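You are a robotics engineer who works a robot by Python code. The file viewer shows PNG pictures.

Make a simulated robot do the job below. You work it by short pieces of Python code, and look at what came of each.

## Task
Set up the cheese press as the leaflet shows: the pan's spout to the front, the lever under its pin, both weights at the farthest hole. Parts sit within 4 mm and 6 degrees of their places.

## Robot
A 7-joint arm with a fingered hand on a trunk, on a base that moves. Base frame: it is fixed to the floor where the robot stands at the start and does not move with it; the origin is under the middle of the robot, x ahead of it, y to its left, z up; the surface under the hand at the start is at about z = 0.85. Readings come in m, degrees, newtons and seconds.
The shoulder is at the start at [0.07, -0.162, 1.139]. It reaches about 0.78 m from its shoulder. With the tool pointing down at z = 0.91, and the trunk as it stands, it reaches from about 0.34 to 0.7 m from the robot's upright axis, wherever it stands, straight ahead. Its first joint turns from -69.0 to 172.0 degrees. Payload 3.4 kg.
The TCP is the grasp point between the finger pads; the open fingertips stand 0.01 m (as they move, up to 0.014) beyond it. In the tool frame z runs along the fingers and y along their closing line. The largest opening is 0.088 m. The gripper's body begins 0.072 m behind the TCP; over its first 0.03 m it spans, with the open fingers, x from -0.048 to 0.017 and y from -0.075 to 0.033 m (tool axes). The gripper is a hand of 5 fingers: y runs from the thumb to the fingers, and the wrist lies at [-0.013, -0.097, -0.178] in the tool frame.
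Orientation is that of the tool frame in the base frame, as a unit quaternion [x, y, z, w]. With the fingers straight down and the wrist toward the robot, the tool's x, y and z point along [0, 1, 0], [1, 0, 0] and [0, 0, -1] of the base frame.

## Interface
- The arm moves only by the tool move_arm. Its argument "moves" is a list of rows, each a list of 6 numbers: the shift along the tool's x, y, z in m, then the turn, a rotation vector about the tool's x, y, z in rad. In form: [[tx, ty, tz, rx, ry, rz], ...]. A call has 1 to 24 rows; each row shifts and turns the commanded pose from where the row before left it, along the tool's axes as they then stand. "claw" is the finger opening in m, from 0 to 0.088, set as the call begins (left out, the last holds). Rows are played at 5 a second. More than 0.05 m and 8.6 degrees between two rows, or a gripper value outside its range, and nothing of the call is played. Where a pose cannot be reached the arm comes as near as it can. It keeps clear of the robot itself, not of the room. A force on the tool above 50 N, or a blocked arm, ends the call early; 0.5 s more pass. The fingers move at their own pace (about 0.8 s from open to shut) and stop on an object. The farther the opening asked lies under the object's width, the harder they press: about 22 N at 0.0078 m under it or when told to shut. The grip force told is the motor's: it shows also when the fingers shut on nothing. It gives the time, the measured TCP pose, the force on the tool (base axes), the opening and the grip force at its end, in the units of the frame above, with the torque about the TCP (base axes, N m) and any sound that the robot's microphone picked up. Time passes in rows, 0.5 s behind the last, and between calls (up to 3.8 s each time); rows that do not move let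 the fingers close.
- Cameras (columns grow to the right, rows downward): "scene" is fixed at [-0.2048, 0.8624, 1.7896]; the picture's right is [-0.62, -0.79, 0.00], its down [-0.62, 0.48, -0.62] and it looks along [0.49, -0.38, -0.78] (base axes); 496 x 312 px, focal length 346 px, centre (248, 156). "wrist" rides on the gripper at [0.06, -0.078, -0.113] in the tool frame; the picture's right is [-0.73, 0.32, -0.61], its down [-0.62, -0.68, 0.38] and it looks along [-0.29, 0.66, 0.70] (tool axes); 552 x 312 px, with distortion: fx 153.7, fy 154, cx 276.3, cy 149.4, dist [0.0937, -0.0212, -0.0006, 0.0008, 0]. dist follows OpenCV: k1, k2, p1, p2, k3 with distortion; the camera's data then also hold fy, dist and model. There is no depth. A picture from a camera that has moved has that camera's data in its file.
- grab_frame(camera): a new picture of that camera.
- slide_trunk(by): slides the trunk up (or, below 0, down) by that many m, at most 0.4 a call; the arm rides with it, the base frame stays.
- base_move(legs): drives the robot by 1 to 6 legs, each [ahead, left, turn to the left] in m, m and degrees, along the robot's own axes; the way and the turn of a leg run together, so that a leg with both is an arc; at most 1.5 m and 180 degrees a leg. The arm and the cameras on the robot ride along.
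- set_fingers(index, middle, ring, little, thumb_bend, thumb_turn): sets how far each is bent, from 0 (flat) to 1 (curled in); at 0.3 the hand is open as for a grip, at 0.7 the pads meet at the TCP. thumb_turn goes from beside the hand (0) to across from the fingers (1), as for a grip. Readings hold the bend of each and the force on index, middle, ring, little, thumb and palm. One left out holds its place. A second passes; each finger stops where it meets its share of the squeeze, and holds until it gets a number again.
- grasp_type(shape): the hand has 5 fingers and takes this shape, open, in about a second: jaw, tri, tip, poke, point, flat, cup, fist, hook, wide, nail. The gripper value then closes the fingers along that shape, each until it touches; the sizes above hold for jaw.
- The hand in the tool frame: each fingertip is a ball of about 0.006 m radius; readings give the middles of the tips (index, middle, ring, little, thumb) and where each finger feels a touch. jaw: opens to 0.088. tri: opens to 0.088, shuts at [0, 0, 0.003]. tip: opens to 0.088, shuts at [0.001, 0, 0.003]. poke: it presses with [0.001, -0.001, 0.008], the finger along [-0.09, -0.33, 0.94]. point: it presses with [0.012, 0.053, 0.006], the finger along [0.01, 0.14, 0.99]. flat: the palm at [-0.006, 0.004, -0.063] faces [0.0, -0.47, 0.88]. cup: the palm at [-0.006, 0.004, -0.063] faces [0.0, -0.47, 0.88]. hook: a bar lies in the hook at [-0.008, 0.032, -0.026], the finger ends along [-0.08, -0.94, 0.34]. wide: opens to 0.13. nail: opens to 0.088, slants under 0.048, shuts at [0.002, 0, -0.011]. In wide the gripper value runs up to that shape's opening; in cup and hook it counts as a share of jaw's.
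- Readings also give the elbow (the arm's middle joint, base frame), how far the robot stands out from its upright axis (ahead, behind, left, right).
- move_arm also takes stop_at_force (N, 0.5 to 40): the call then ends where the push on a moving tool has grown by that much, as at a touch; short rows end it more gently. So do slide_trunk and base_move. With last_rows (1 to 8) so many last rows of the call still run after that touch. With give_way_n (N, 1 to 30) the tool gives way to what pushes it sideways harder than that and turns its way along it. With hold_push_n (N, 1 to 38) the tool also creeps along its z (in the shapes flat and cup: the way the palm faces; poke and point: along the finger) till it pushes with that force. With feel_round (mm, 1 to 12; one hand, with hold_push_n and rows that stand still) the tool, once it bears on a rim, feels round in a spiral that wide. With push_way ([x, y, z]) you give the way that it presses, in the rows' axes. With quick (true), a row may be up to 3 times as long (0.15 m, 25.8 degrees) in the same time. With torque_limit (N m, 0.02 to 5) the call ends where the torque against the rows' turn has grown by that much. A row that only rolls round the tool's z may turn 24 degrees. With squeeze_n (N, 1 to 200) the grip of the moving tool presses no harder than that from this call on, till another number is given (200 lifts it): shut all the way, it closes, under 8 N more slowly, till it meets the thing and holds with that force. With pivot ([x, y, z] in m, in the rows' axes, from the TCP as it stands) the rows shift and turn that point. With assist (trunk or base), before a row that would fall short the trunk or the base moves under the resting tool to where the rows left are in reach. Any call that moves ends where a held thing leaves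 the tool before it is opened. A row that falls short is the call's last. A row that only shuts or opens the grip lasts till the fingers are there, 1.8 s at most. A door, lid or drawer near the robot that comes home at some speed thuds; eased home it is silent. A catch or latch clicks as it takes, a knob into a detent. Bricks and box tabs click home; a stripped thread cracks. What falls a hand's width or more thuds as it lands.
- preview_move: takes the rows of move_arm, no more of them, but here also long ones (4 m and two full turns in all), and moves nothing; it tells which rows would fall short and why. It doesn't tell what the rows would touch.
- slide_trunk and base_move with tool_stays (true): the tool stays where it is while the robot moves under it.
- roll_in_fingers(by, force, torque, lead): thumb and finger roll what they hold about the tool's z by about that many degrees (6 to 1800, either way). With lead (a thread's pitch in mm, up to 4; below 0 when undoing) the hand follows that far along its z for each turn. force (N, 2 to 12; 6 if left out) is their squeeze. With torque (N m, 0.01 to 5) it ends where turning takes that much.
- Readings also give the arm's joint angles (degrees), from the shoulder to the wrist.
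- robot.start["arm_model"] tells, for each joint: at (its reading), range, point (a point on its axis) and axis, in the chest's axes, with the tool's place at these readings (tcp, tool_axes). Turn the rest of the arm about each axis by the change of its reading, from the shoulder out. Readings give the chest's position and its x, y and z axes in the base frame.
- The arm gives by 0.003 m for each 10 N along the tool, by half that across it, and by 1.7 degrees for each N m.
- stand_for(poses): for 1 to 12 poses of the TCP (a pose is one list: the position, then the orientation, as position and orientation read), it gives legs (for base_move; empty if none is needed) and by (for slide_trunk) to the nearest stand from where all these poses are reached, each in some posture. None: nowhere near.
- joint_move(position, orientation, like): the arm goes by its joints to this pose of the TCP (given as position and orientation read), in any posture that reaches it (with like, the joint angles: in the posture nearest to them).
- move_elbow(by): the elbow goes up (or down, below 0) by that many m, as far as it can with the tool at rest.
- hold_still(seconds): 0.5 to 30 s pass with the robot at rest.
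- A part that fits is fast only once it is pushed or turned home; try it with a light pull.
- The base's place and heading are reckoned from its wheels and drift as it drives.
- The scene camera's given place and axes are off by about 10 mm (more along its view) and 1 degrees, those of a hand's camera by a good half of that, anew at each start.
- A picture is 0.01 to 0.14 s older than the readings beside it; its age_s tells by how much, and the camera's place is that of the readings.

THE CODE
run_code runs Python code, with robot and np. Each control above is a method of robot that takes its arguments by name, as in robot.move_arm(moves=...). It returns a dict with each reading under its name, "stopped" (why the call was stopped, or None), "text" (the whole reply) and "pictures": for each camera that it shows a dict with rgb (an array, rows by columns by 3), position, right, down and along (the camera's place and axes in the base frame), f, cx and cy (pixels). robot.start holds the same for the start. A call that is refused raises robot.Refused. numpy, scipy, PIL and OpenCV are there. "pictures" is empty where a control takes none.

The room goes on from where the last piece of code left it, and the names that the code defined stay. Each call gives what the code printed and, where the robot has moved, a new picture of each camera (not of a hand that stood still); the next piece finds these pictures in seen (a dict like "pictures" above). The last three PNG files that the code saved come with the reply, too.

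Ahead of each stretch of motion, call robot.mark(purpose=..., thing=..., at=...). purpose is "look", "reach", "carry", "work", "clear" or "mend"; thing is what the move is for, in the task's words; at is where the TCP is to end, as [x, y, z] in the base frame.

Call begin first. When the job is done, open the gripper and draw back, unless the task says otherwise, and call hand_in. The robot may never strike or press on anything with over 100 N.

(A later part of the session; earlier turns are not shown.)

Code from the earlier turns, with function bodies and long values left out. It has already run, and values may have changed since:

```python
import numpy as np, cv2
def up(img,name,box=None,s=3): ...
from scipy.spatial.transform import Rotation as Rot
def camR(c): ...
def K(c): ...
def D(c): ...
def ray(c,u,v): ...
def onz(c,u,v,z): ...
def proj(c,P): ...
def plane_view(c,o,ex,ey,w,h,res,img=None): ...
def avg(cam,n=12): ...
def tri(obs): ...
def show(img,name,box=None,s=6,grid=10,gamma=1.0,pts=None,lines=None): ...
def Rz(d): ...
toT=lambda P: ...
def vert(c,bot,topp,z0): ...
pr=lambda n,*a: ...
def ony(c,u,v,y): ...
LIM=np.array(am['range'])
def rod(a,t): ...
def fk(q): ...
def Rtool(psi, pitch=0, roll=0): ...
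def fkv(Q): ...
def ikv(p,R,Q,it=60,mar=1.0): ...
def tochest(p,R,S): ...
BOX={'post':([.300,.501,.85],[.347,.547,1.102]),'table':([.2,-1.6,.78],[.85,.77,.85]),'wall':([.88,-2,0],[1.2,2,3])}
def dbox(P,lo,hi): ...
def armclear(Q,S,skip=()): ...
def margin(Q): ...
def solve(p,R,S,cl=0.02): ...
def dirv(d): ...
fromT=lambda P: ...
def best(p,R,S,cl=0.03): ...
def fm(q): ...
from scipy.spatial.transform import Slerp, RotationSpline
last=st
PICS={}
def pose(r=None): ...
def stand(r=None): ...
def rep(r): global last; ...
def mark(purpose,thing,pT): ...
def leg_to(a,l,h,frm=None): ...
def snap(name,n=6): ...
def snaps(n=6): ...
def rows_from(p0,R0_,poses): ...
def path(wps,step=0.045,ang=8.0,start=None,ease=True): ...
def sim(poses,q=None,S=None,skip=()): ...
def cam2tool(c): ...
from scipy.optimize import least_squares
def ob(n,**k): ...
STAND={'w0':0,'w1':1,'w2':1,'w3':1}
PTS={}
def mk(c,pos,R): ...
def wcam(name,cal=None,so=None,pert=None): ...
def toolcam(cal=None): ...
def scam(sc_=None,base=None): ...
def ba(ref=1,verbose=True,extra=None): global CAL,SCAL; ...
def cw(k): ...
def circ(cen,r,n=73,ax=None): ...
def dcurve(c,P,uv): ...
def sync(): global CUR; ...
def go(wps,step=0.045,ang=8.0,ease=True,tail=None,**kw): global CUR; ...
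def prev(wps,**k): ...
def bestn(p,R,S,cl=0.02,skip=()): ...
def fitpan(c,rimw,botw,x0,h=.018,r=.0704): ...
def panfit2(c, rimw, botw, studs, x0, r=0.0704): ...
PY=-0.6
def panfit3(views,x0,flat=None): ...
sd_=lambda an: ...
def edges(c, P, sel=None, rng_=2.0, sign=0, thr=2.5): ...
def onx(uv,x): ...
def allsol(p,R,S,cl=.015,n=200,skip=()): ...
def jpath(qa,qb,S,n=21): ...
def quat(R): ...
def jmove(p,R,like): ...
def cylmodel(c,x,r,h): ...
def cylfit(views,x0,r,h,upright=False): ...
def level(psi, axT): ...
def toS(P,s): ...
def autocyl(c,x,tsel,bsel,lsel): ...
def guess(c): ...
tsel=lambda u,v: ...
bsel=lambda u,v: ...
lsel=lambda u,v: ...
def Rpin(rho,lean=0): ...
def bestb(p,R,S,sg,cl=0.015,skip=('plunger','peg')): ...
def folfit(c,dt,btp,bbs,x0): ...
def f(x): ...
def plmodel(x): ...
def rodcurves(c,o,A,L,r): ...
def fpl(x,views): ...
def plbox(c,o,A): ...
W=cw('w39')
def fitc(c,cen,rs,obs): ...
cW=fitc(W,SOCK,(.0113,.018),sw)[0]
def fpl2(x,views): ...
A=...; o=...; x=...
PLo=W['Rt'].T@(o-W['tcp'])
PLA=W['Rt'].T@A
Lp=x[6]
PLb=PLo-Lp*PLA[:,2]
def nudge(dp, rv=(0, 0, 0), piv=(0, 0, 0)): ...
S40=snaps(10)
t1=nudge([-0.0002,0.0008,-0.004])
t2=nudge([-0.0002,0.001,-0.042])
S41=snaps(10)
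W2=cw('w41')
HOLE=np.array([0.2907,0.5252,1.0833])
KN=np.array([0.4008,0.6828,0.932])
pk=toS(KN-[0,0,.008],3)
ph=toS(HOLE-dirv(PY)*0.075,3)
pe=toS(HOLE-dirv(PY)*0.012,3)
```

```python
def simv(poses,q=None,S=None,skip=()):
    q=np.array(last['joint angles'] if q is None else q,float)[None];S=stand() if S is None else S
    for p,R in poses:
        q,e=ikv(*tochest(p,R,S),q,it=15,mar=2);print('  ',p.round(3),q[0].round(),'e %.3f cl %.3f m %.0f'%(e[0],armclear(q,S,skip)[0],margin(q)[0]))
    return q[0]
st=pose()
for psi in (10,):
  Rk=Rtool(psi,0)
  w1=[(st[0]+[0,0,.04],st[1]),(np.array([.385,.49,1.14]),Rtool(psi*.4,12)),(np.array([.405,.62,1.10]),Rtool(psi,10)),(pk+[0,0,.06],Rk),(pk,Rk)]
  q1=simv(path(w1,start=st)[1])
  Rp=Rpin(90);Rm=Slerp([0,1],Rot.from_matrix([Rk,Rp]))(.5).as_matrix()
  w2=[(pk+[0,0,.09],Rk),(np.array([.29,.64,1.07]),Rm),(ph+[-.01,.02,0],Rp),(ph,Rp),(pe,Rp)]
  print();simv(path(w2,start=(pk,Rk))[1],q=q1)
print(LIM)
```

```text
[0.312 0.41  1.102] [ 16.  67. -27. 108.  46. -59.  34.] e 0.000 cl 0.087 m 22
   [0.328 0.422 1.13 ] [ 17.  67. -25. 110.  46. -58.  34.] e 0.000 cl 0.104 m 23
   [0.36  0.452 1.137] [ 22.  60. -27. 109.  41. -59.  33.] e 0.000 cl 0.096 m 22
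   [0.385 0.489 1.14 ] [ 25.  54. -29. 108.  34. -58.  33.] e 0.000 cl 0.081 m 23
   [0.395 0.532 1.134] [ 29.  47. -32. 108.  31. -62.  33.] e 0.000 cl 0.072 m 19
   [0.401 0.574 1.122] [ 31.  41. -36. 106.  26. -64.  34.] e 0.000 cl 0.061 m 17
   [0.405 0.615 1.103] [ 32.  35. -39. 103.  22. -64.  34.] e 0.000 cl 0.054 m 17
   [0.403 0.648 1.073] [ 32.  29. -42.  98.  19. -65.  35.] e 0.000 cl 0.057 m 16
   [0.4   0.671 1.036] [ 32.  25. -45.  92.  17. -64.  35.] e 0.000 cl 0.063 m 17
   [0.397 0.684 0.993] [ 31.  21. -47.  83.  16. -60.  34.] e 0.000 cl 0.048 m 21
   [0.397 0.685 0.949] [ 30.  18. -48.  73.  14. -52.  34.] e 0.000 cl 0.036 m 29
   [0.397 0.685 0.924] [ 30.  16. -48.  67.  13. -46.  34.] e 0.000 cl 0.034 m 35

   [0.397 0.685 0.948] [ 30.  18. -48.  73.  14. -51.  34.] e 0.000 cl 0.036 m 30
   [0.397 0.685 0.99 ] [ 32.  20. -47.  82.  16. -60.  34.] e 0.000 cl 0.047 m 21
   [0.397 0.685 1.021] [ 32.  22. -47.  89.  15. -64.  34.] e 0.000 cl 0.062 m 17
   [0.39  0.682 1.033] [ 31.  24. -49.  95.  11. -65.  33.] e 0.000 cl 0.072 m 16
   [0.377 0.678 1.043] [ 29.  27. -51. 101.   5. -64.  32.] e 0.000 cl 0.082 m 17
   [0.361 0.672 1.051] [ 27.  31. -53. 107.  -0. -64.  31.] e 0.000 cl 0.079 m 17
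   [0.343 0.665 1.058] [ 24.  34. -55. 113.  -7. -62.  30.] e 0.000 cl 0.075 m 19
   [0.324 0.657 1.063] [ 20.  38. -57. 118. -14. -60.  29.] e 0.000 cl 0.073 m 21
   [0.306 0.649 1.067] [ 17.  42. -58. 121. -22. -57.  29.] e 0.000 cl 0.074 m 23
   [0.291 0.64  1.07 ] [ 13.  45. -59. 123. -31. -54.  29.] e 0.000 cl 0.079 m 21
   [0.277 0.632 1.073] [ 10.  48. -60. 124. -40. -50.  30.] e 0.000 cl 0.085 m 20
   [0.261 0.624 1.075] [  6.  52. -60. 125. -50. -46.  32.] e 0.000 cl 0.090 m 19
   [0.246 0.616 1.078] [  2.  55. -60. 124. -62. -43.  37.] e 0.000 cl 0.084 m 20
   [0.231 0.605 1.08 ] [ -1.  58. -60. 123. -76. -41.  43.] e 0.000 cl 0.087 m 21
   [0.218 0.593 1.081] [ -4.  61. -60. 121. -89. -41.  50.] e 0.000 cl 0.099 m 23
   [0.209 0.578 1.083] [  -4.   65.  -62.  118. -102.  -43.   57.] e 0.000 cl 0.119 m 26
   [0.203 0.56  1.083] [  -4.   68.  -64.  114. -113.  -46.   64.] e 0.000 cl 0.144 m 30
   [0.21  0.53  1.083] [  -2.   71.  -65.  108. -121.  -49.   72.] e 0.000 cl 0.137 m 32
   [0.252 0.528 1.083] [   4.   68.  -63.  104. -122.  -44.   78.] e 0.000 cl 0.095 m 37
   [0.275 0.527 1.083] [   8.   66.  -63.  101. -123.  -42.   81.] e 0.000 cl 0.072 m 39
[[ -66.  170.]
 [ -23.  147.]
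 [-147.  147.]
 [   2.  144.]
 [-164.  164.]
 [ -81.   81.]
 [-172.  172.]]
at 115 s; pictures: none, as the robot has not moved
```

```python
mark('clear','plunger',pose()[0]+[0,0,.04])
rep(robot.move_arm(moves=[[0]*6,[0]*6],claw=0.056))
sync();st=CUR
Rk=Rtool(10,0)
go([(st[0]+[0,0,.04],st[1])],step=0.02,ease=False)
c=snap('w42',8);STAND['w42']=3
mark('reach','red pin',pk)
go([(np.array([.385,.49,1.14]),Rtool(4,12)),(np.array([.405,.62,1.10]),Rtool(10,10)),(pk+[0,0,.055],Rk)],claw=0.044)
c=snap('w43',8);STAND['w43']=3;S43=snaps(10)
W=cw('w43')
show(PICS['w42']['rgb'],'a.png',box=(170,110,330,250),s=7,grid=10,gamma=0.7)
show(c['rgb'],'b.png',box=(170,110,330,250),s=7,grid=10,gamma=0.7,lines=[proj(W,circ(KN,.01))])
show(S43['rgb'],'c.png',box=(140,130,300,250),s=7,grid=10,gamma=0.8)
```

```text
t 116.8 stop None p [0.3113 0.4116 1.0778] psi -1.9 z [-0.039 -0.029 -0.999] F [-0.1 -0.1  0.1] T [-0.01 -0.02  0.  ] w 0.0567 gf 0.0
   q [13.9, 64.9, -27.8, 105.7, 42.8, -56.1, 34.1] S [-0.151  0.753 -0.113  1.426] ff [0.0, 0.0, 0.1, 0.1, 0.0, 0.0]
    ['mean force: [0.29, 0.31, 0.25]', "joints allow a turn about the tool's z of: [30.0, -90.0]"]
t 118.0 stop None p [0.3117 0.4118 1.1174] psi -2.0 z [-0.037 -0.03  -0.999] F [ 0.3 -0.1 -1.1] T [-0.01  0.02 -0.01] w 0.0567 gf 0.1
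   q [16.5, 68.3, -25.9, 109.9, 47.1, -60.9, 34.6] S [-0.151  0.753 -0.114  1.426] ff [0.0, 0.0, 0.1, 0.0, 0.1, 0.1]
    ["joints allow a turn about the tool's z of: [30.0, -80.0]"]
   err mm [-0.2  1.4  2. ] deg 0.4
t 120.5 stop None p [0.3983 0.685  0.9788] psi 10.1 z [ 0.003 -0.003 -1.   ] F [ 0.2  0.3 -0.4] T [ 0.02 -0.   -0.02] w 0.0433 gf 0.0
   q [31.2, 19.9, -47.2, 80.2, 15.3, -58.1, 34.0] S [-0.152  0.754 -0.113  1.425] ff [0.1, 0.0, 0.0, 0.1, 0.0, 0.0]
    ["joints allow a turn about the tool's z of: [50.0, -80.0]"]
   err mm [ 1.   0.1 -0.2] deg 0.3
at 121 s; pictures: scene, wrist, a.png, b.png, c.png
```

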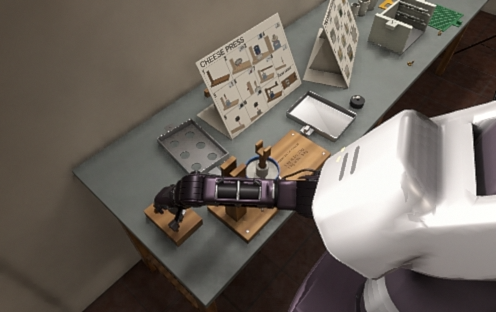

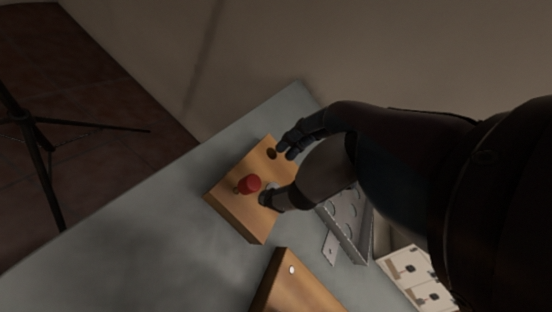

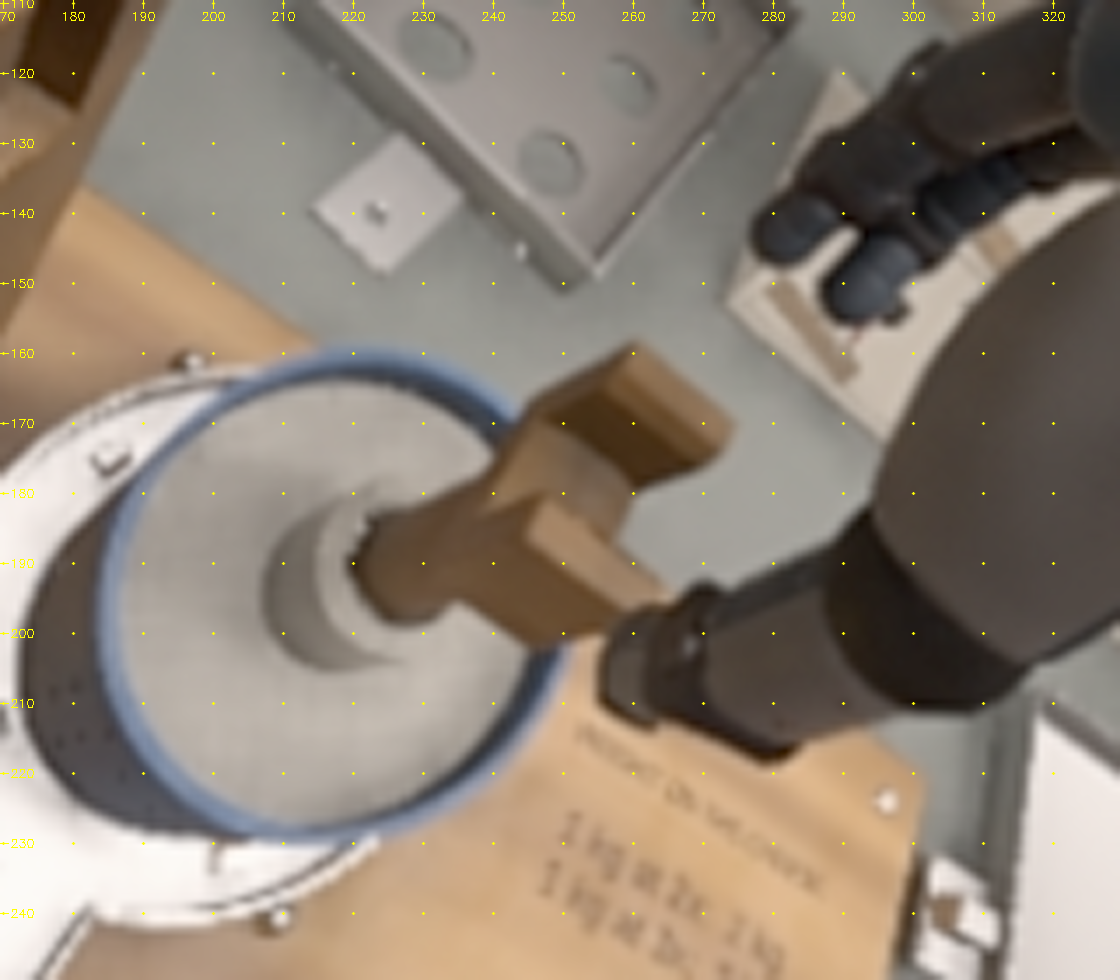

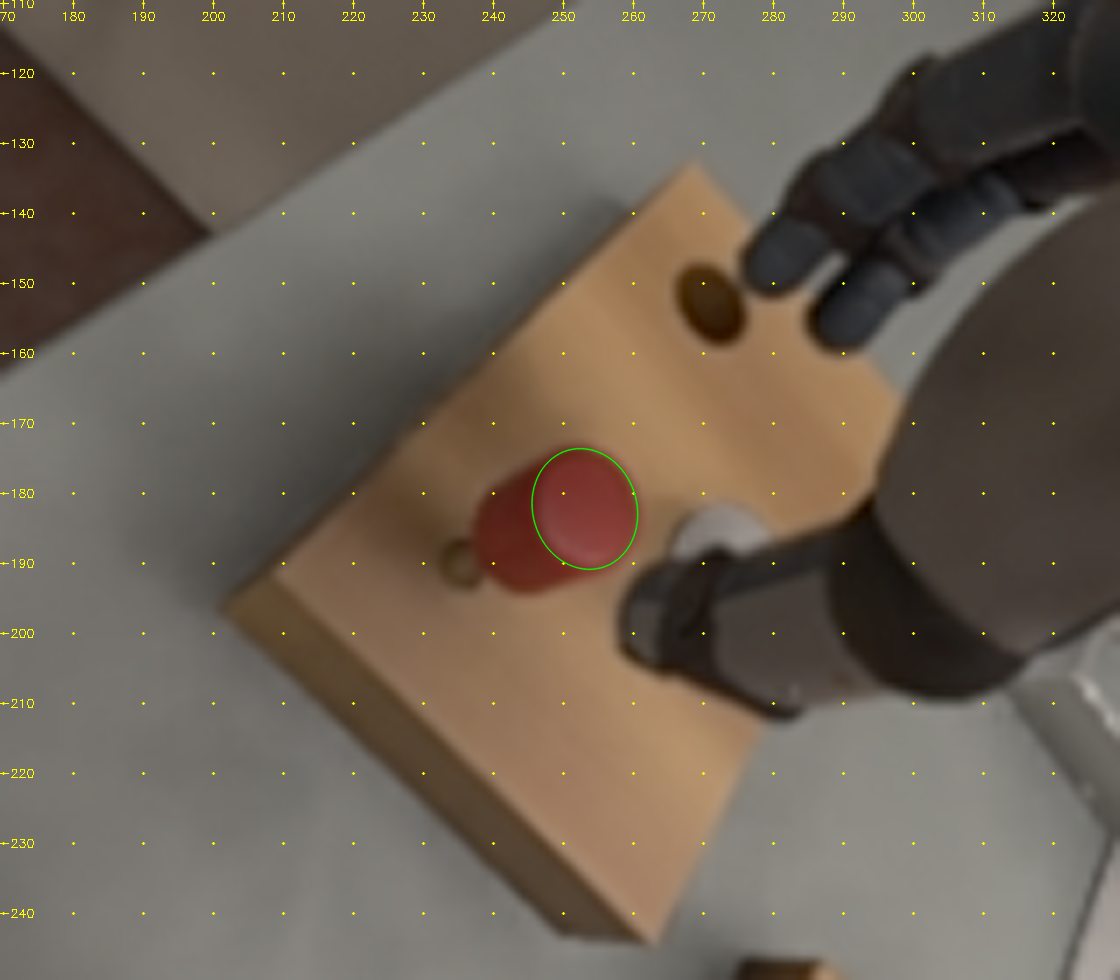

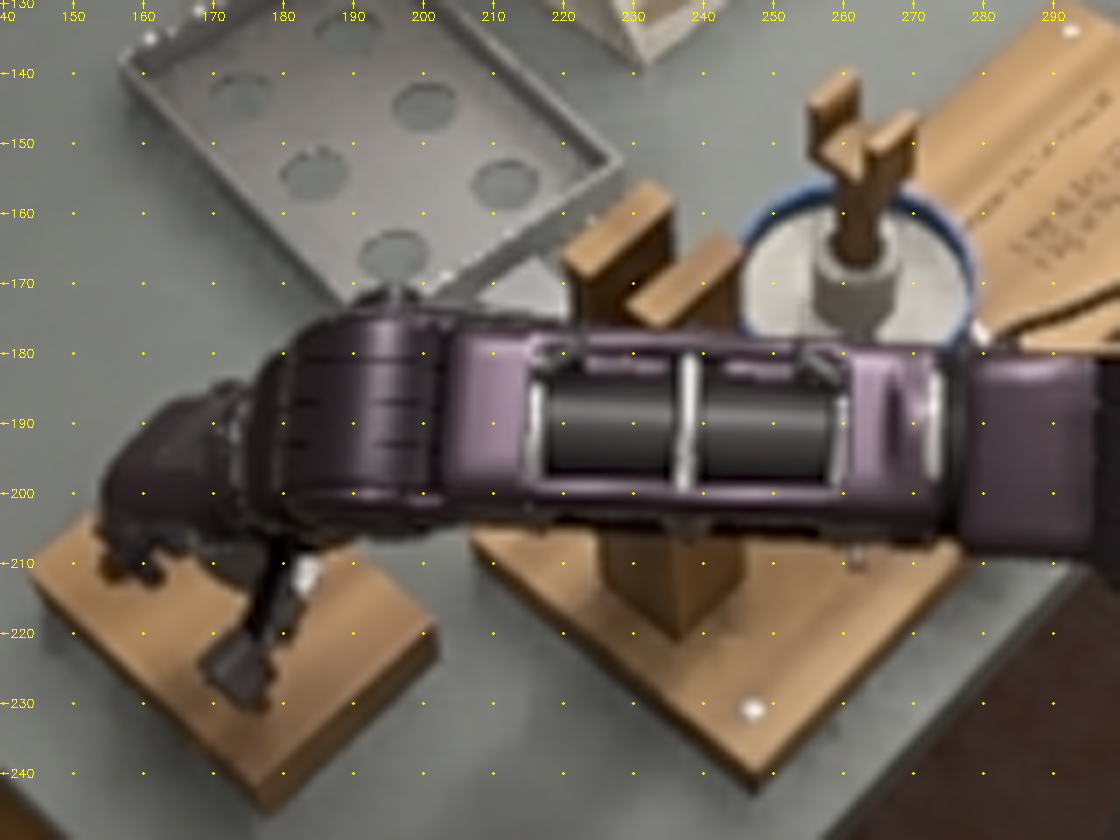

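```python
print(last['fingertips'])
xk=np.r_[KN,0,0]
for h in (0.018,0.020,0.022):
    a,b,L,ax,bot=cylmodel(W,xk,.010,h)
    tp=edges(W,a,None,1.5)
    Cw=rodcurves(W,KN+[0,0,.036],np.eye(3),.036+h,.010)
    bt=edges(W,Cw[2],None,2);sl=edges(W,Cw[0],range(3,12),1.5)+edges(W,Cw[1],range(3,12),1.5)
    xx,ax,bot,LL=cylfit([(W,tp,bt,sl,1)],xk,.010,h,upright=True)
print(onz(W,235.6,190,0.885))
show(W['rgb'],'b.png',box=(225,165,275,205),s=20,grid=5,gamma=0.7,lines=[proj(W,l) for l in LL])
W2=cw('w42');print([onz(W2,*uv,1.0897).round(4) for uv in [(260.3,158.3),(274.5,170),(244.3,186.7),(247.5,181)]])
```

```text
[[0.0074, 0.0285, 0.0039], [-0.0071, 0.0289, 0.0041], [-0.0206, -0.0065, -0.046], [-0.0313, -0.0065, -0.0516], [0.0003, -0.0284, 0.0025]]
top [0.3962 0.6849 0.9402] bottom [0.3962 0.6849 0.9222] axis [ 0.001 -0.     1.   ] tilt 0.0 rms 0.57
top [0.3972 0.6844 0.9388] bottom [0.3972 0.6844 0.9188] axis [ 0. -0.  1.] tilt 0.0 rms 0.50
top [0.3987 0.6838 0.9366] bottom [0.3987 0.6838 0.9146] axis [ 0. -0.  1.] tilt 0.0 rms 0.45
[0.40068719 0.68323792 0.885     ]
[array([0.3333, 0.419 , 1.0897]), array([0.3327, 0.3963, 1.0897]), array([0.2956, 0.4202, 1.0897]), array([0.3022, 0.42  , 1.0897])]
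at 121 s; pictures: b.png
```

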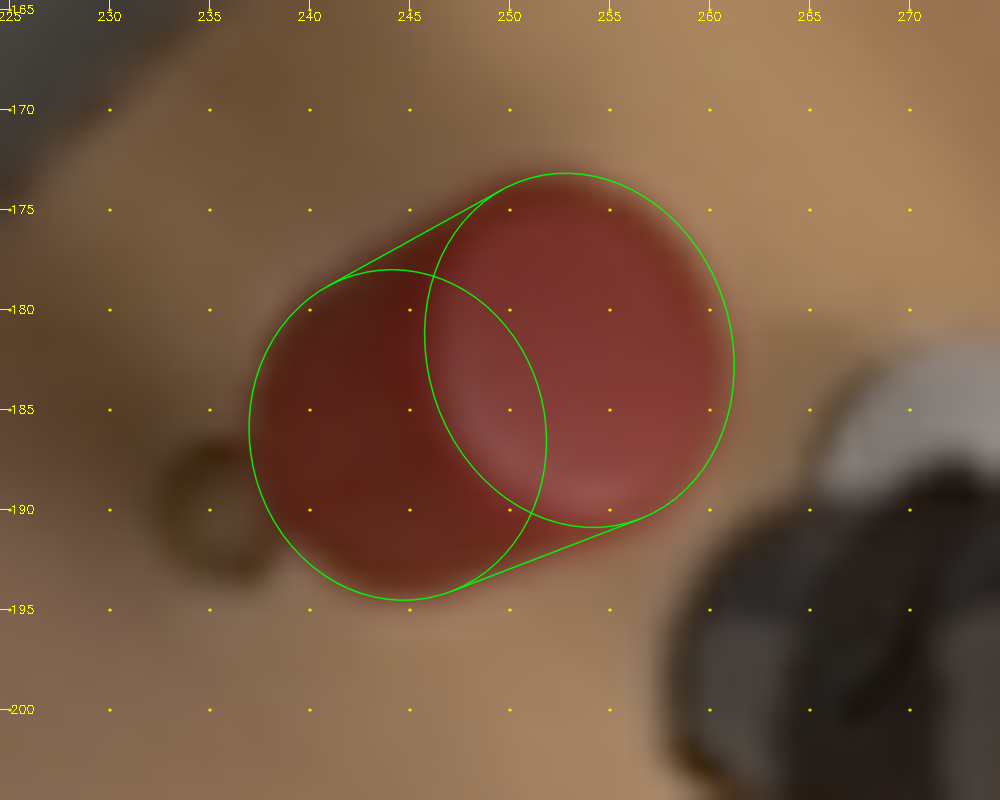

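```python
KN=np.array([0.4005,0.683,0.933]);d=KN-[0,0,.008]-W['tcp'];print(d)
go([nudge(d)],step=0.02,claw=0.036,stop_at_force=None) if False else go([nudge(d)],step=0.02,claw=0.038)
c=snap('w44',8);STAND['w44']=3;W=cw('w44');print(W['tcp'])
tips=W['tcp']+c['tips']@W['Rt'].T
show(c['rgb'],'b.png',box=(230,130,330,215),s=10,grid=10,gamma=0.7,lines=[proj(W,circ(KN,.0103)),proj(W,circ(KN-[0,0,.024],.0103))],pts=proj(W,tips[[0,1,4]]))
```

```text
[-0.00175889 -0.00022426 -0.0535281 ]
t 121.8 stop None p [0.396  0.6843 0.9269] psi 10.1 z [ 0.003 -0.006 -1.   ] F [0.8 0.4 0.4] T [-0.01 -0.02  0.  ] w 0.0389 gf 0.0
   q [29.7, 16.3, -47.9, 68.0, 12.7, -47.3, 33.3] S [-0.152  0.754 -0.114  1.425] ff [0.0, 0.1, 0.0, 0.1, 0.1, 0.0]
    ["joints allow a turn about the tool's z of: [80.0, -70.0]"]
   err mm [ 0.5 -0.4  1.4] deg 0.4
[0.40078181 0.68325197 0.92295736]
at 122 s; pictures: scene, wrist, b.png
```

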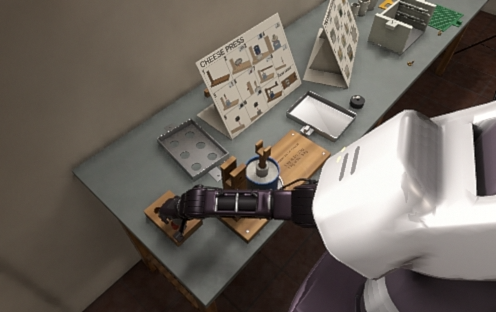

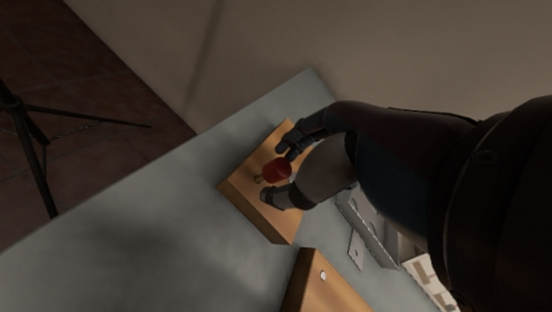

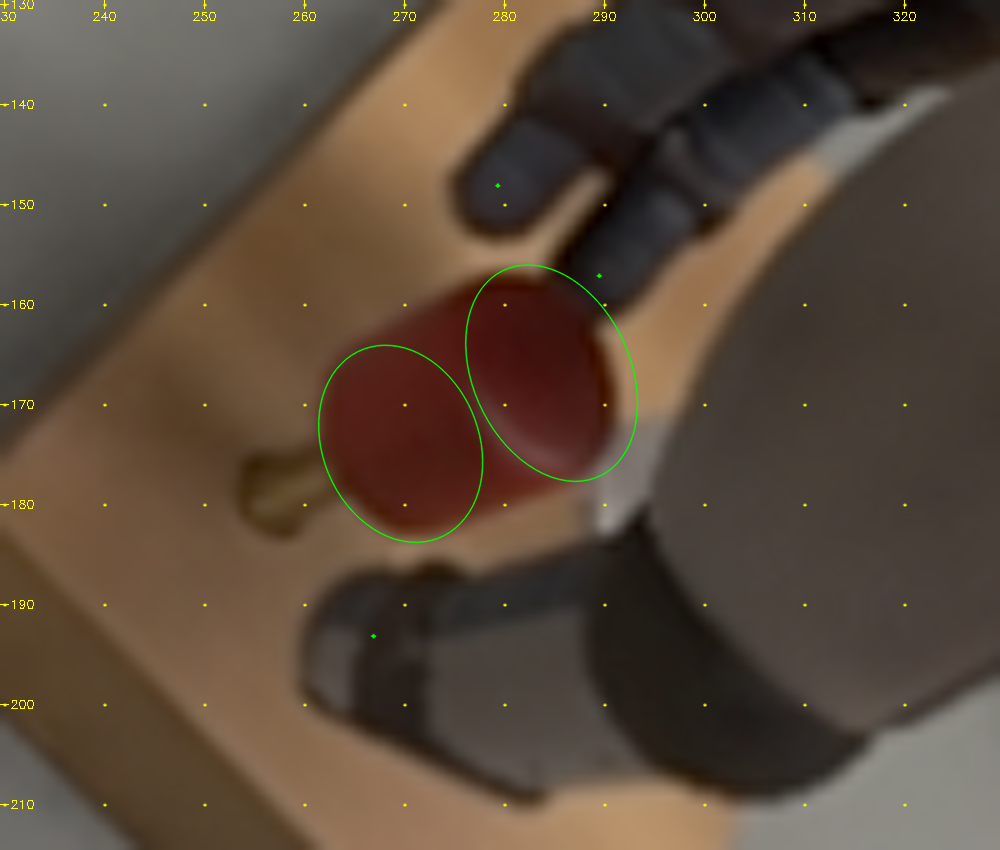

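```python
rep(robot.move_arm(moves=[[0]*6]*3,claw=0.0,squeeze_n=15))
c=snap('w45',8);STAND['w45']=3;W=cw('w45');print(W['tcp'],c['tips'])
tips=W['tcp']+c['tips']@W['Rt'].T
show(c['rgb'],'b.png',box=(230,130,330,215),s=10,grid=10,gamma=0.7,lines=[proj(W,circ(KN-[0,0,.002],.010)),proj(W,circ(KN-[0,0,.024],.010))],pts=proj(W,tips[[0,1,4]]))
```

```text
t 124.1 stop None p [0.3963 0.6845 0.9271] psi 10.1 z [ 0.    -0.003 -1.   ] F [1.  0.2 0.3] T [-0.01  0.04 -0.02] w 0.0156 gf 15.6
   q [29.7, 16.3, -47.9, 68.0, 12.7, -47.3, 33.3] S [-0.152  0.754 -0.113  1.425] ff [7.3, 6.8, 0.0, 0.0, 13.1, 0.1]
    ['mean force: [0.15, 0.05, 0.25]', 'touch: [[0.0058, 0.0092, 0.0032], [-0.0054, 0.0096, 0.004], -, -, [-0.0006, -0.0097, 0.0015]]', "joints allow a turn about the tool's z of: [80.0, -70.0]"]
[0.40102174 0.68333765 0.92316849] [[ 0.008   0.0118  0.0033]
 [-0.0088  0.0123  0.0034]
 [-0.0197 -0.0064 -0.0516]
 [-0.0302 -0.0066 -0.0574]
 [ 0.0005 -0.0138  0.0017]]
at 124 s; pictures: scene, wrist, b.png
```

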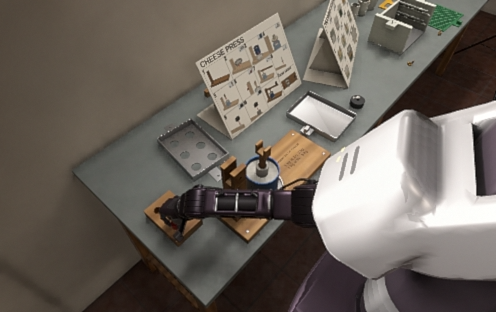

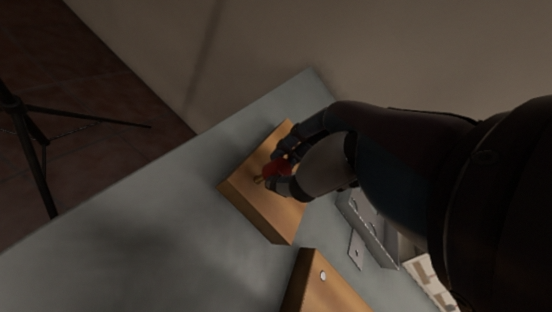

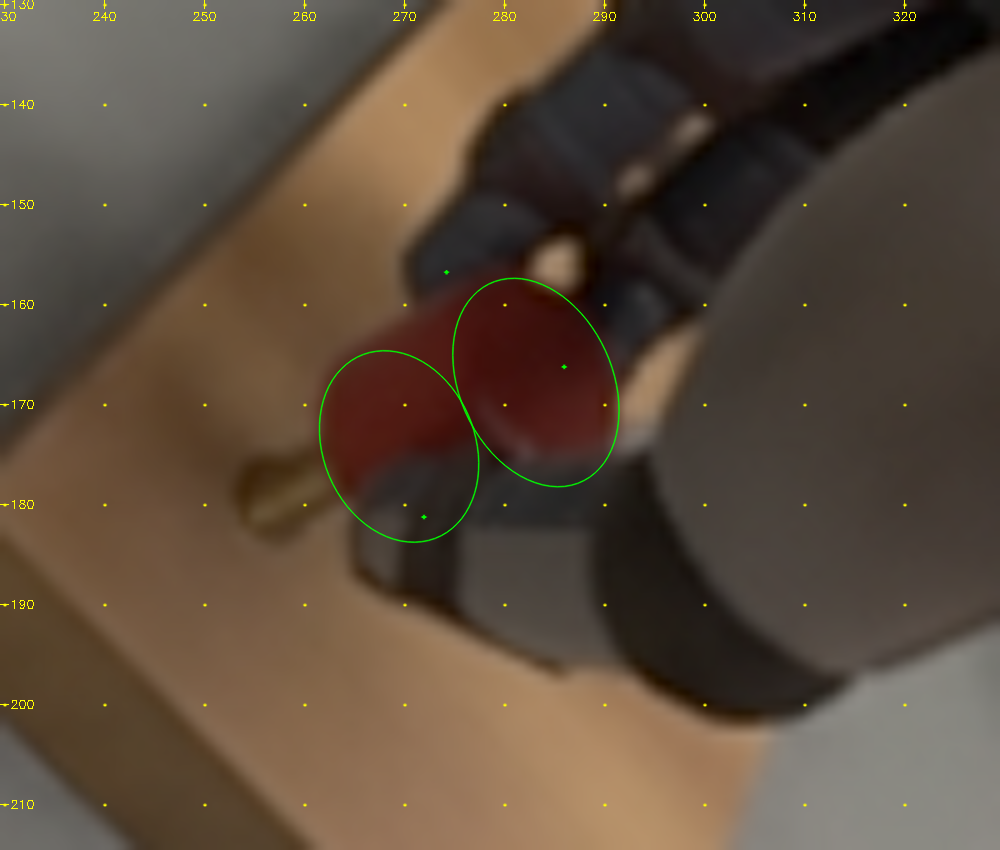

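```python
mark('carry','red pin',toS(HOLE-dirv(PY)*0.014,3))
go([nudge([0,0,.045]),nudge([0,0,.085])],step=0.022)
c=snap('w46',8);STAND['w46']=3;W=cw('w46');S46=snaps(10);print(W['tcp'],c['tips'])
show(c['rgb'],'b.png',box=(225,140,305,205),s=13,grid=5,gamma=0.7)
Sx=scam(base=S46);u,v=proj(Sx,W['tcp'])[0].astype(int)
show(S46['rgb'],'c.png',box=(u-30,v-25,u+30,v+35),s=14,grid=10,gamma=0.8)
```

```text
t 125.7 stop None p [0.3954 0.6863 1.012 ] psi 10.1 z [ 0.001 -0.004 -1.   ] F [ 0.3 -0.7 -0.5] T [ 0.01 -0.02  0.  ] w 0.0151 gf 14.5
   q [32.0, 21.5, -46.3, 87.0, 16.6, -64.3, 34.4] S [-0.151  0.754 -0.114  1.427] ff [7.9, 7.4, 0.1, 0.1, 12.9, 0.0]
    ['touch: [[0.0063, 0.0097, 0.0029], [-0.0047, 0.0088, 0.0049], -, -, [0.0007, -0.0103, 0.0014]]', "joints allow a turn about the tool's z of: [30.0, -100.0]"]
   err mm [-0.2  1.6  1.5] deg 0.3
[0.40003733 0.6837332  1.0111406 ] [[ 0.008   0.0118  0.0033]
 [-0.007   0.0112  0.0036]
 [-0.0205 -0.0053 -0.0546]
 [-0.0318 -0.0053 -0.0584]
 [ 0.0005 -0.0148  0.0028]]
at 126 s; pictures: scene, wrist, b.png, c.png
```

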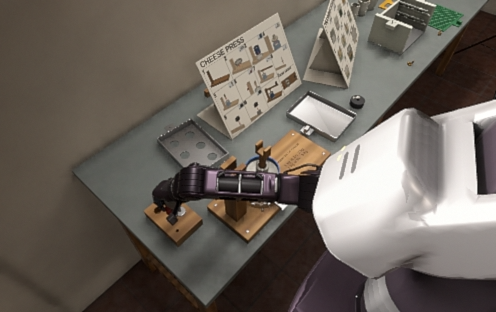

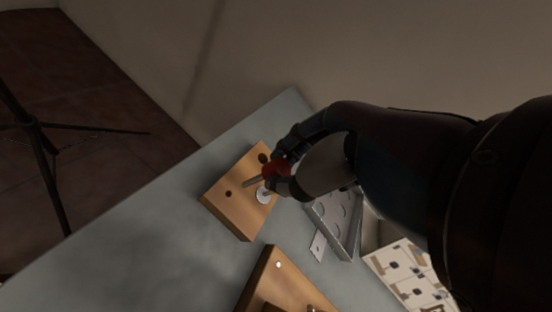

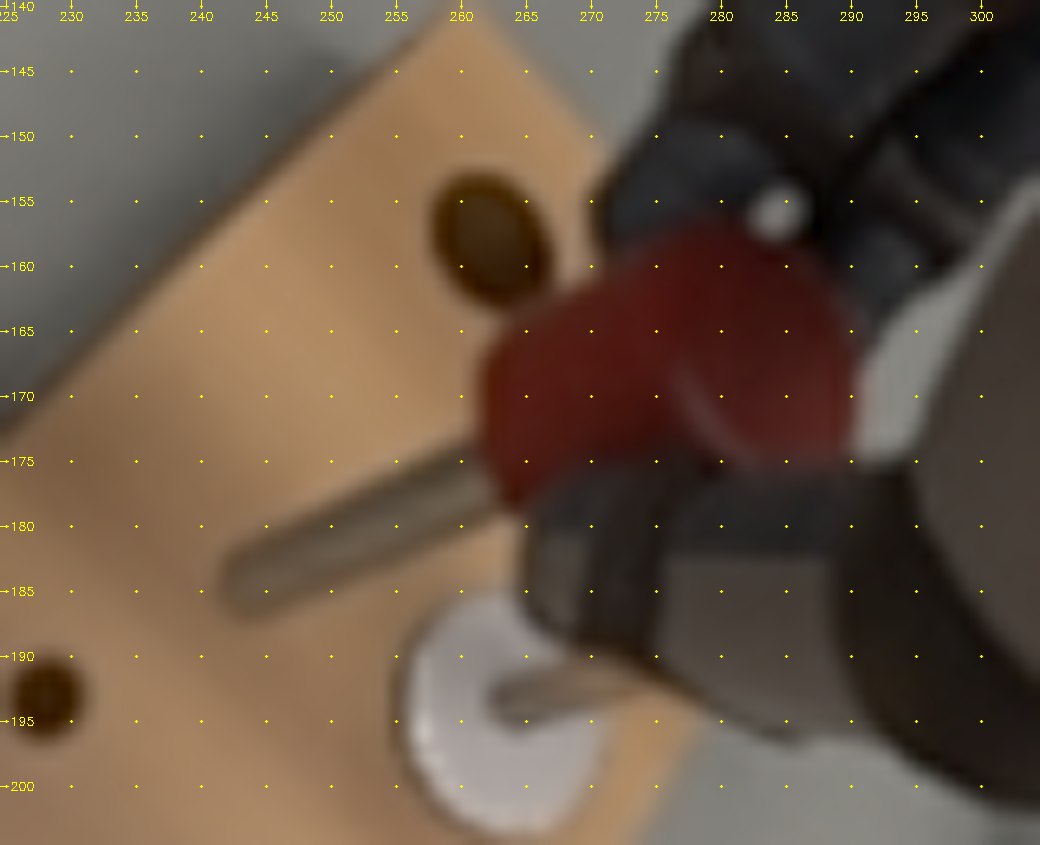

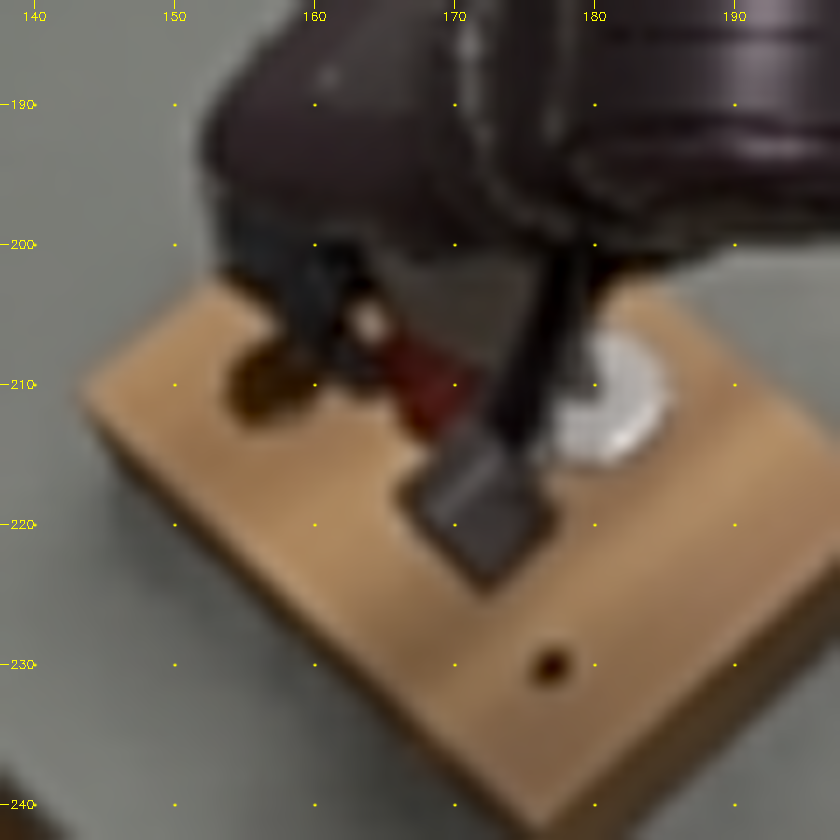

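```python
def cylcurves(c,top,bot,r,n=14):
    ax=(top-bot)/np.linalg.norm(top-bot)
    v=np.array(c['position'])-top;v-=ax*(v@ax);d=np.linalg.norm(v);v/=d;w_=np.cross(ax,v);ca=r/d;sa=np.sqrt(1-ca*ca)
    Ls=[np.linspace(top,bot,n)+r*(ca*v+s*sa*w_) for s in (1,-1)]
    t=np.linspace(-1,1,21)*np.arccos(ca);t2=np.linspace(np.arccos(ca),2*np.pi-np.arccos(ca),21)
    return Ls+[bot+r*(np.cos(t)[:,None]*v+np.sin(t)[:,None]*w_),top+r*(np.cos(t2)[:,None]*v+np.sin(t2)[:,None]*w_)]
def pinm(c,x):
    # x: knob centre (tool), tilt x,y, L, r
    k=c['tcp']+c['Rt']@x[:3];ax=c['Rt']@(np.array([x[3],x[4],1])/np.linalg.norm([x[3],x[4],1]))
    return cylcurves(c,k-.011*ax,k+.011*ax,.010),cylcurves(c,k+.011*ax,k+(.011+x[5])*ax,x[6]),k,ax
def near(c,C,obs):
    d=np.array([dcurve(c,l,obs) for l in C]);return d[np.abs(d).argmin(0),np.arange(len(obs))]
def fitpin(c,x,ko,so,pr):
    def f(x):
        Ck,Cs,k,ax=pinm(c,x)
        return np.r_[near(c,Ck,ko)/.4,near(c,Cs[:3],so)/.3,(x-pr[0])/pr[1]]
    o=least_squares(f,x,x_scale=pr[1],loss='soft_l1');print(o.x.round(4),np.degrees(o.x[3:5]).round(1),o.fun.std().round(2));return o.x
xp=np.array([0,0,0.003,0,0,.05,.003])
ko=[(261.3,171),(262.5,166.5),(263,177),(268,162.5),(273,159.7),(279,156.3),(290.5,169),(289.5,165)]
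so=[(241.4,184),(242.5,186.6),(243,181.3),(250,177.8),(257,174.5),(250,184.8),(257,181.7)]
pr=(np.array([0,-.0005,0.003,0,0,.05,.003]),np.array([.001,.001,.0015,.03,.03,.01,.0005]))
xp=fitpin(W,xp,ko,so,pr)
for it in range(2):
    Ck,Cs,k,ax=pinm(W,xp)
    so=edges(W,Cs[0],range(3,13),1.2)+edges(W,Cs[1],range(3,13),1.2)+edges(W,Cs[2],range(3,18,3),1.2)
    xp=fitpin(W,xp,ko,so,pr)
Ck,Cs,k,ax=pinm(W,xp)
show(W['rgb'],'b.png',box=(225,140,305,205),s=13,grid=0,gamma=0.7,lines=[proj(W,l) for l in Ck+Cs[:3]],pts=so)
```

```text
[0.0003 0.0008 0.004  0.0125 0.0123 0.0556 0.0037] [0.7 0.7] 0.64
[0.0003 0.0006 0.0038 0.0091 0.0106 0.0559 0.004 ] [0.5 0.6] 0.7
[0.0003 0.0006 0.0038 0.0083 0.0119 0.0561 0.004 ] [0.5 0.7] 0.71
at 126 s; pictures: b.png
```

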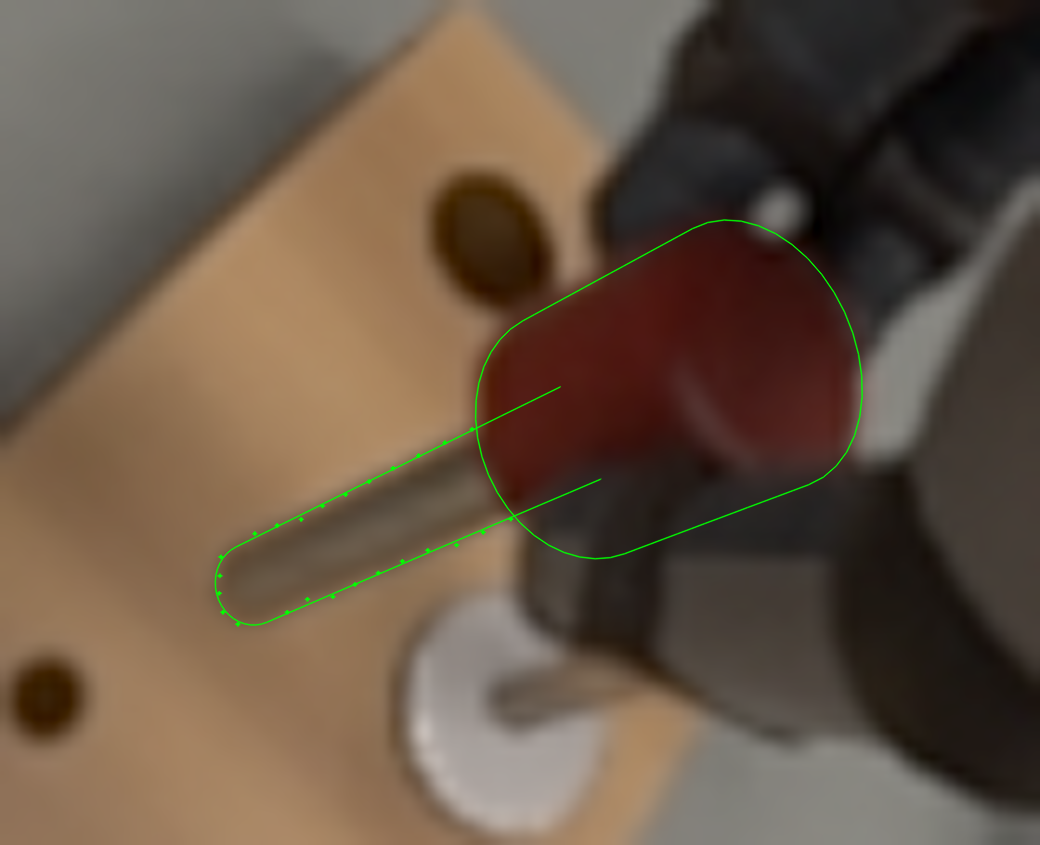

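```python
axp=np.array([.005,.008,1]);axp/=np.linalg.norm(axp);TIP=xp[:3]+0.065*axp
kk=np.cross(axp,[0,0,1]);Rp=Rpin(90)@Rot.from_rotvec(kk).as_matrix();print((Rp@axp).round(4),dirv(PY))
ph=toS(HOLE-dirv(PY)*0.016,3)-Rp@TIP
Rm=Slerp([0,1],Rot.from_matrix([CUR[1],Rp]))(.45).as_matrix()
wps=[(np.array([.275,.65,1.07]),Rm),(ph+[-.008,.025,0],Slerp([0,1],Rot.from_matrix([CUR[1],Rp]))(.96).as_matrix()),(ph,Rp)]
ps=path(wps,start=CUR)[1]
print([round(float(dbox((p+R@TIP)[None,None],*BOX['post']).min()),3) for p,R in ps])
print([round(float(dbox((p+R@np.array([-.03,.03,-.05]))[None,None],*BOX['post']).min()),3) for p,R in ps])
prev(wps+[(ph+dirv(PY)*.07,Rp)]);simv(ps)
```

```text
[ 0.9999 -0.0105 -0.    ] [ 0.99994517 -0.01047178  0.        ]
[0.141, 0.129, 0.118, 0.108, 0.098, 0.09, 0.081, 0.073, 0.065, 0.057, 0.047, 0.039, 0.031, 0.025, 0.023, 0.015]
[0.138, 0.129, 0.122, 0.119, 0.118, 0.118, 0.116, 0.116, 0.119, 0.123, 0.128, 0.134, 0.138, 0.141, 0.142, 0.133]
sim n 17 err 0.0000 clear 0.065 margin 14 [   9.   67.  -65.  101. -122.  -43.   80.]
every row is in reach

   [0.384 0.684 1.017] [ 30.  23. -47.  91.  14. -65.  34.] e 0.000 cl 0.065 m 16
   [0.364 0.681 1.029] [ 27.  27. -49. 100.   8. -66.  34.] e 0.000 cl 0.079 m 15
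   [0.344 0.677 1.04 ] [ 25.  30. -52. 108.   2. -67.  34.] e 0.000 cl 0.080 m 14
   [0.326 0.672 1.049] [ 22.  33. -54. 114.  -5. -66.  33.] e 0.000 cl 0.080 m 15
   [0.309 0.665 1.058] [ 19.  36. -56. 119. -11. -65.  31.] e 0.000 cl 0.083 m 16
   [0.293 0.659 1.065] [ 16.  40. -58. 123. -19. -63.  30.] e 0.000 cl 0.087 m 18
   [0.278 0.652 1.069] [ 13.  43. -60. 126. -26. -60.  30.] e 0.000 cl 0.094 m 18
   [0.264 0.644 1.072] [ 10.  46. -61. 127. -35. -57.  30.] e 0.000 cl 0.086 m 17
   [0.25  0.636 1.075] [  7.  50. -62. 128. -45. -53.  31.] e 0.000 cl 0.075 m 16
   [0.236 0.626 1.077] [  3.  53. -63. 127. -55. -49.  34.] e 0.000 cl 0.067 m 17
   [0.223 0.615 1.08 ] [  0.  57. -63. 126. -67. -47.  38.] e 0.000 cl 0.068 m 18
   [0.211 0.602 1.081] [ -3.  60. -63. 125. -79. -45.  44.] e 0.000 cl 0.079 m 19
   [0.202 0.587 1.083] [ -4.  64. -64. 122. -92. -45.  51.] e 0.000 cl 0.098 m 22
   [0.196 0.57  1.083] [  -4.   67.  -65.  118. -103.  -47.   58.] e 0.000 cl 0.122 m 26
   [0.195 0.549 1.084] [  -3.   70.  -66.  113. -114.  -49.   65.] e 0.000 cl 0.150 m 31
   [0.202 0.528 1.084] [  -1.   72.  -67.  108. -120.  -51.   71.] e 0.000 cl 0.145 m 30
at 126 s; pictures: scene, wrist
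```

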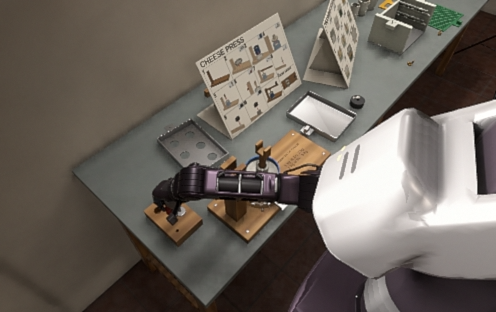

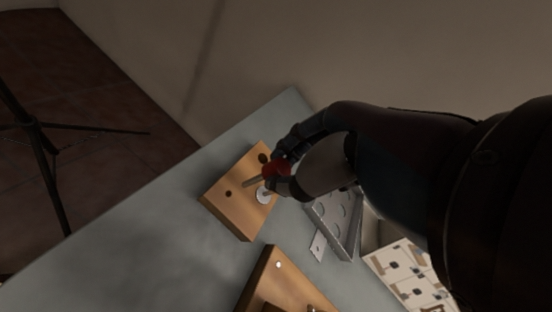

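```python
go(wps)
c=snap('w47',8);STAND['w47']=3;W=cw('w47');S47=snaps(10);print(W['tcp'],W['tcp']+W['Rt']@TIP,W['Rt']@axp)
AXH=np.array([dirv(PY+90),[0,0,1],dirv(PY)]).T
Ck,Cs,k,ax=pinm(W,xp)
show(c['rgb'],'a.png',box=(150,90,330,260),s=6,grid=10,gamma=0.7,lines=[proj(W,circ(HOLE,.0045,ax=AXH))],pts=proj(W,np.array([PTS[k] for k in('ptFR','ptFL','sfFR','sfFL','ptBR')])))
show(c['rgb'],'b.png',box=(225,160,285,205),s=16,grid=5,gamma=0.7,lines=[proj(W,circ(HOLE,.0045,ax=AXH))]+[proj(W,l) for l in Cs[:3]])
Sx=scam(base=S47);u,v=proj(Sx,HOLE)[0].astype(int)
show(S47['rgb'],'c.png',box=(u-22,v-22,u+38,v+38),s=15,grid=5,gamma=0.6)
```

```text
t 130.1 stop None p [0.2039 0.5281 1.0859] psi 88.9 z [ 1.    -0.019  0.005] F [ 0.7 -0.3 -0.4] T [-0.   -0.01  0.02] w 0.0137 gf 14.8
   q [-0.2, 72.1, -67.9, 109.0, -119.0, -51.4, 70.1] S [-0.151  0.753 -0.114  1.426] ff [9.1, 7.4, 0.0, 0.0, 13.0, 0.1]
    ['touch: [[0.006, 0.01, 0.0035], [-0.0057, 0.009, 0.003], -, -, [0.0002, -0.0096, 0.0015]]', "joints allow a turn about the tool's z of: [120.0, -30.0]"]
   err mm [1.5 0.4 2.3] deg 0.2
[0.20606222 0.52531239 1.08415373] [0.27490404 0.52476662 1.08372612] [ 0.99986964 -0.01608303 -0.00142848]
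at 130 s; pictures: scene, wrist, a.png, b.png, c.png
```

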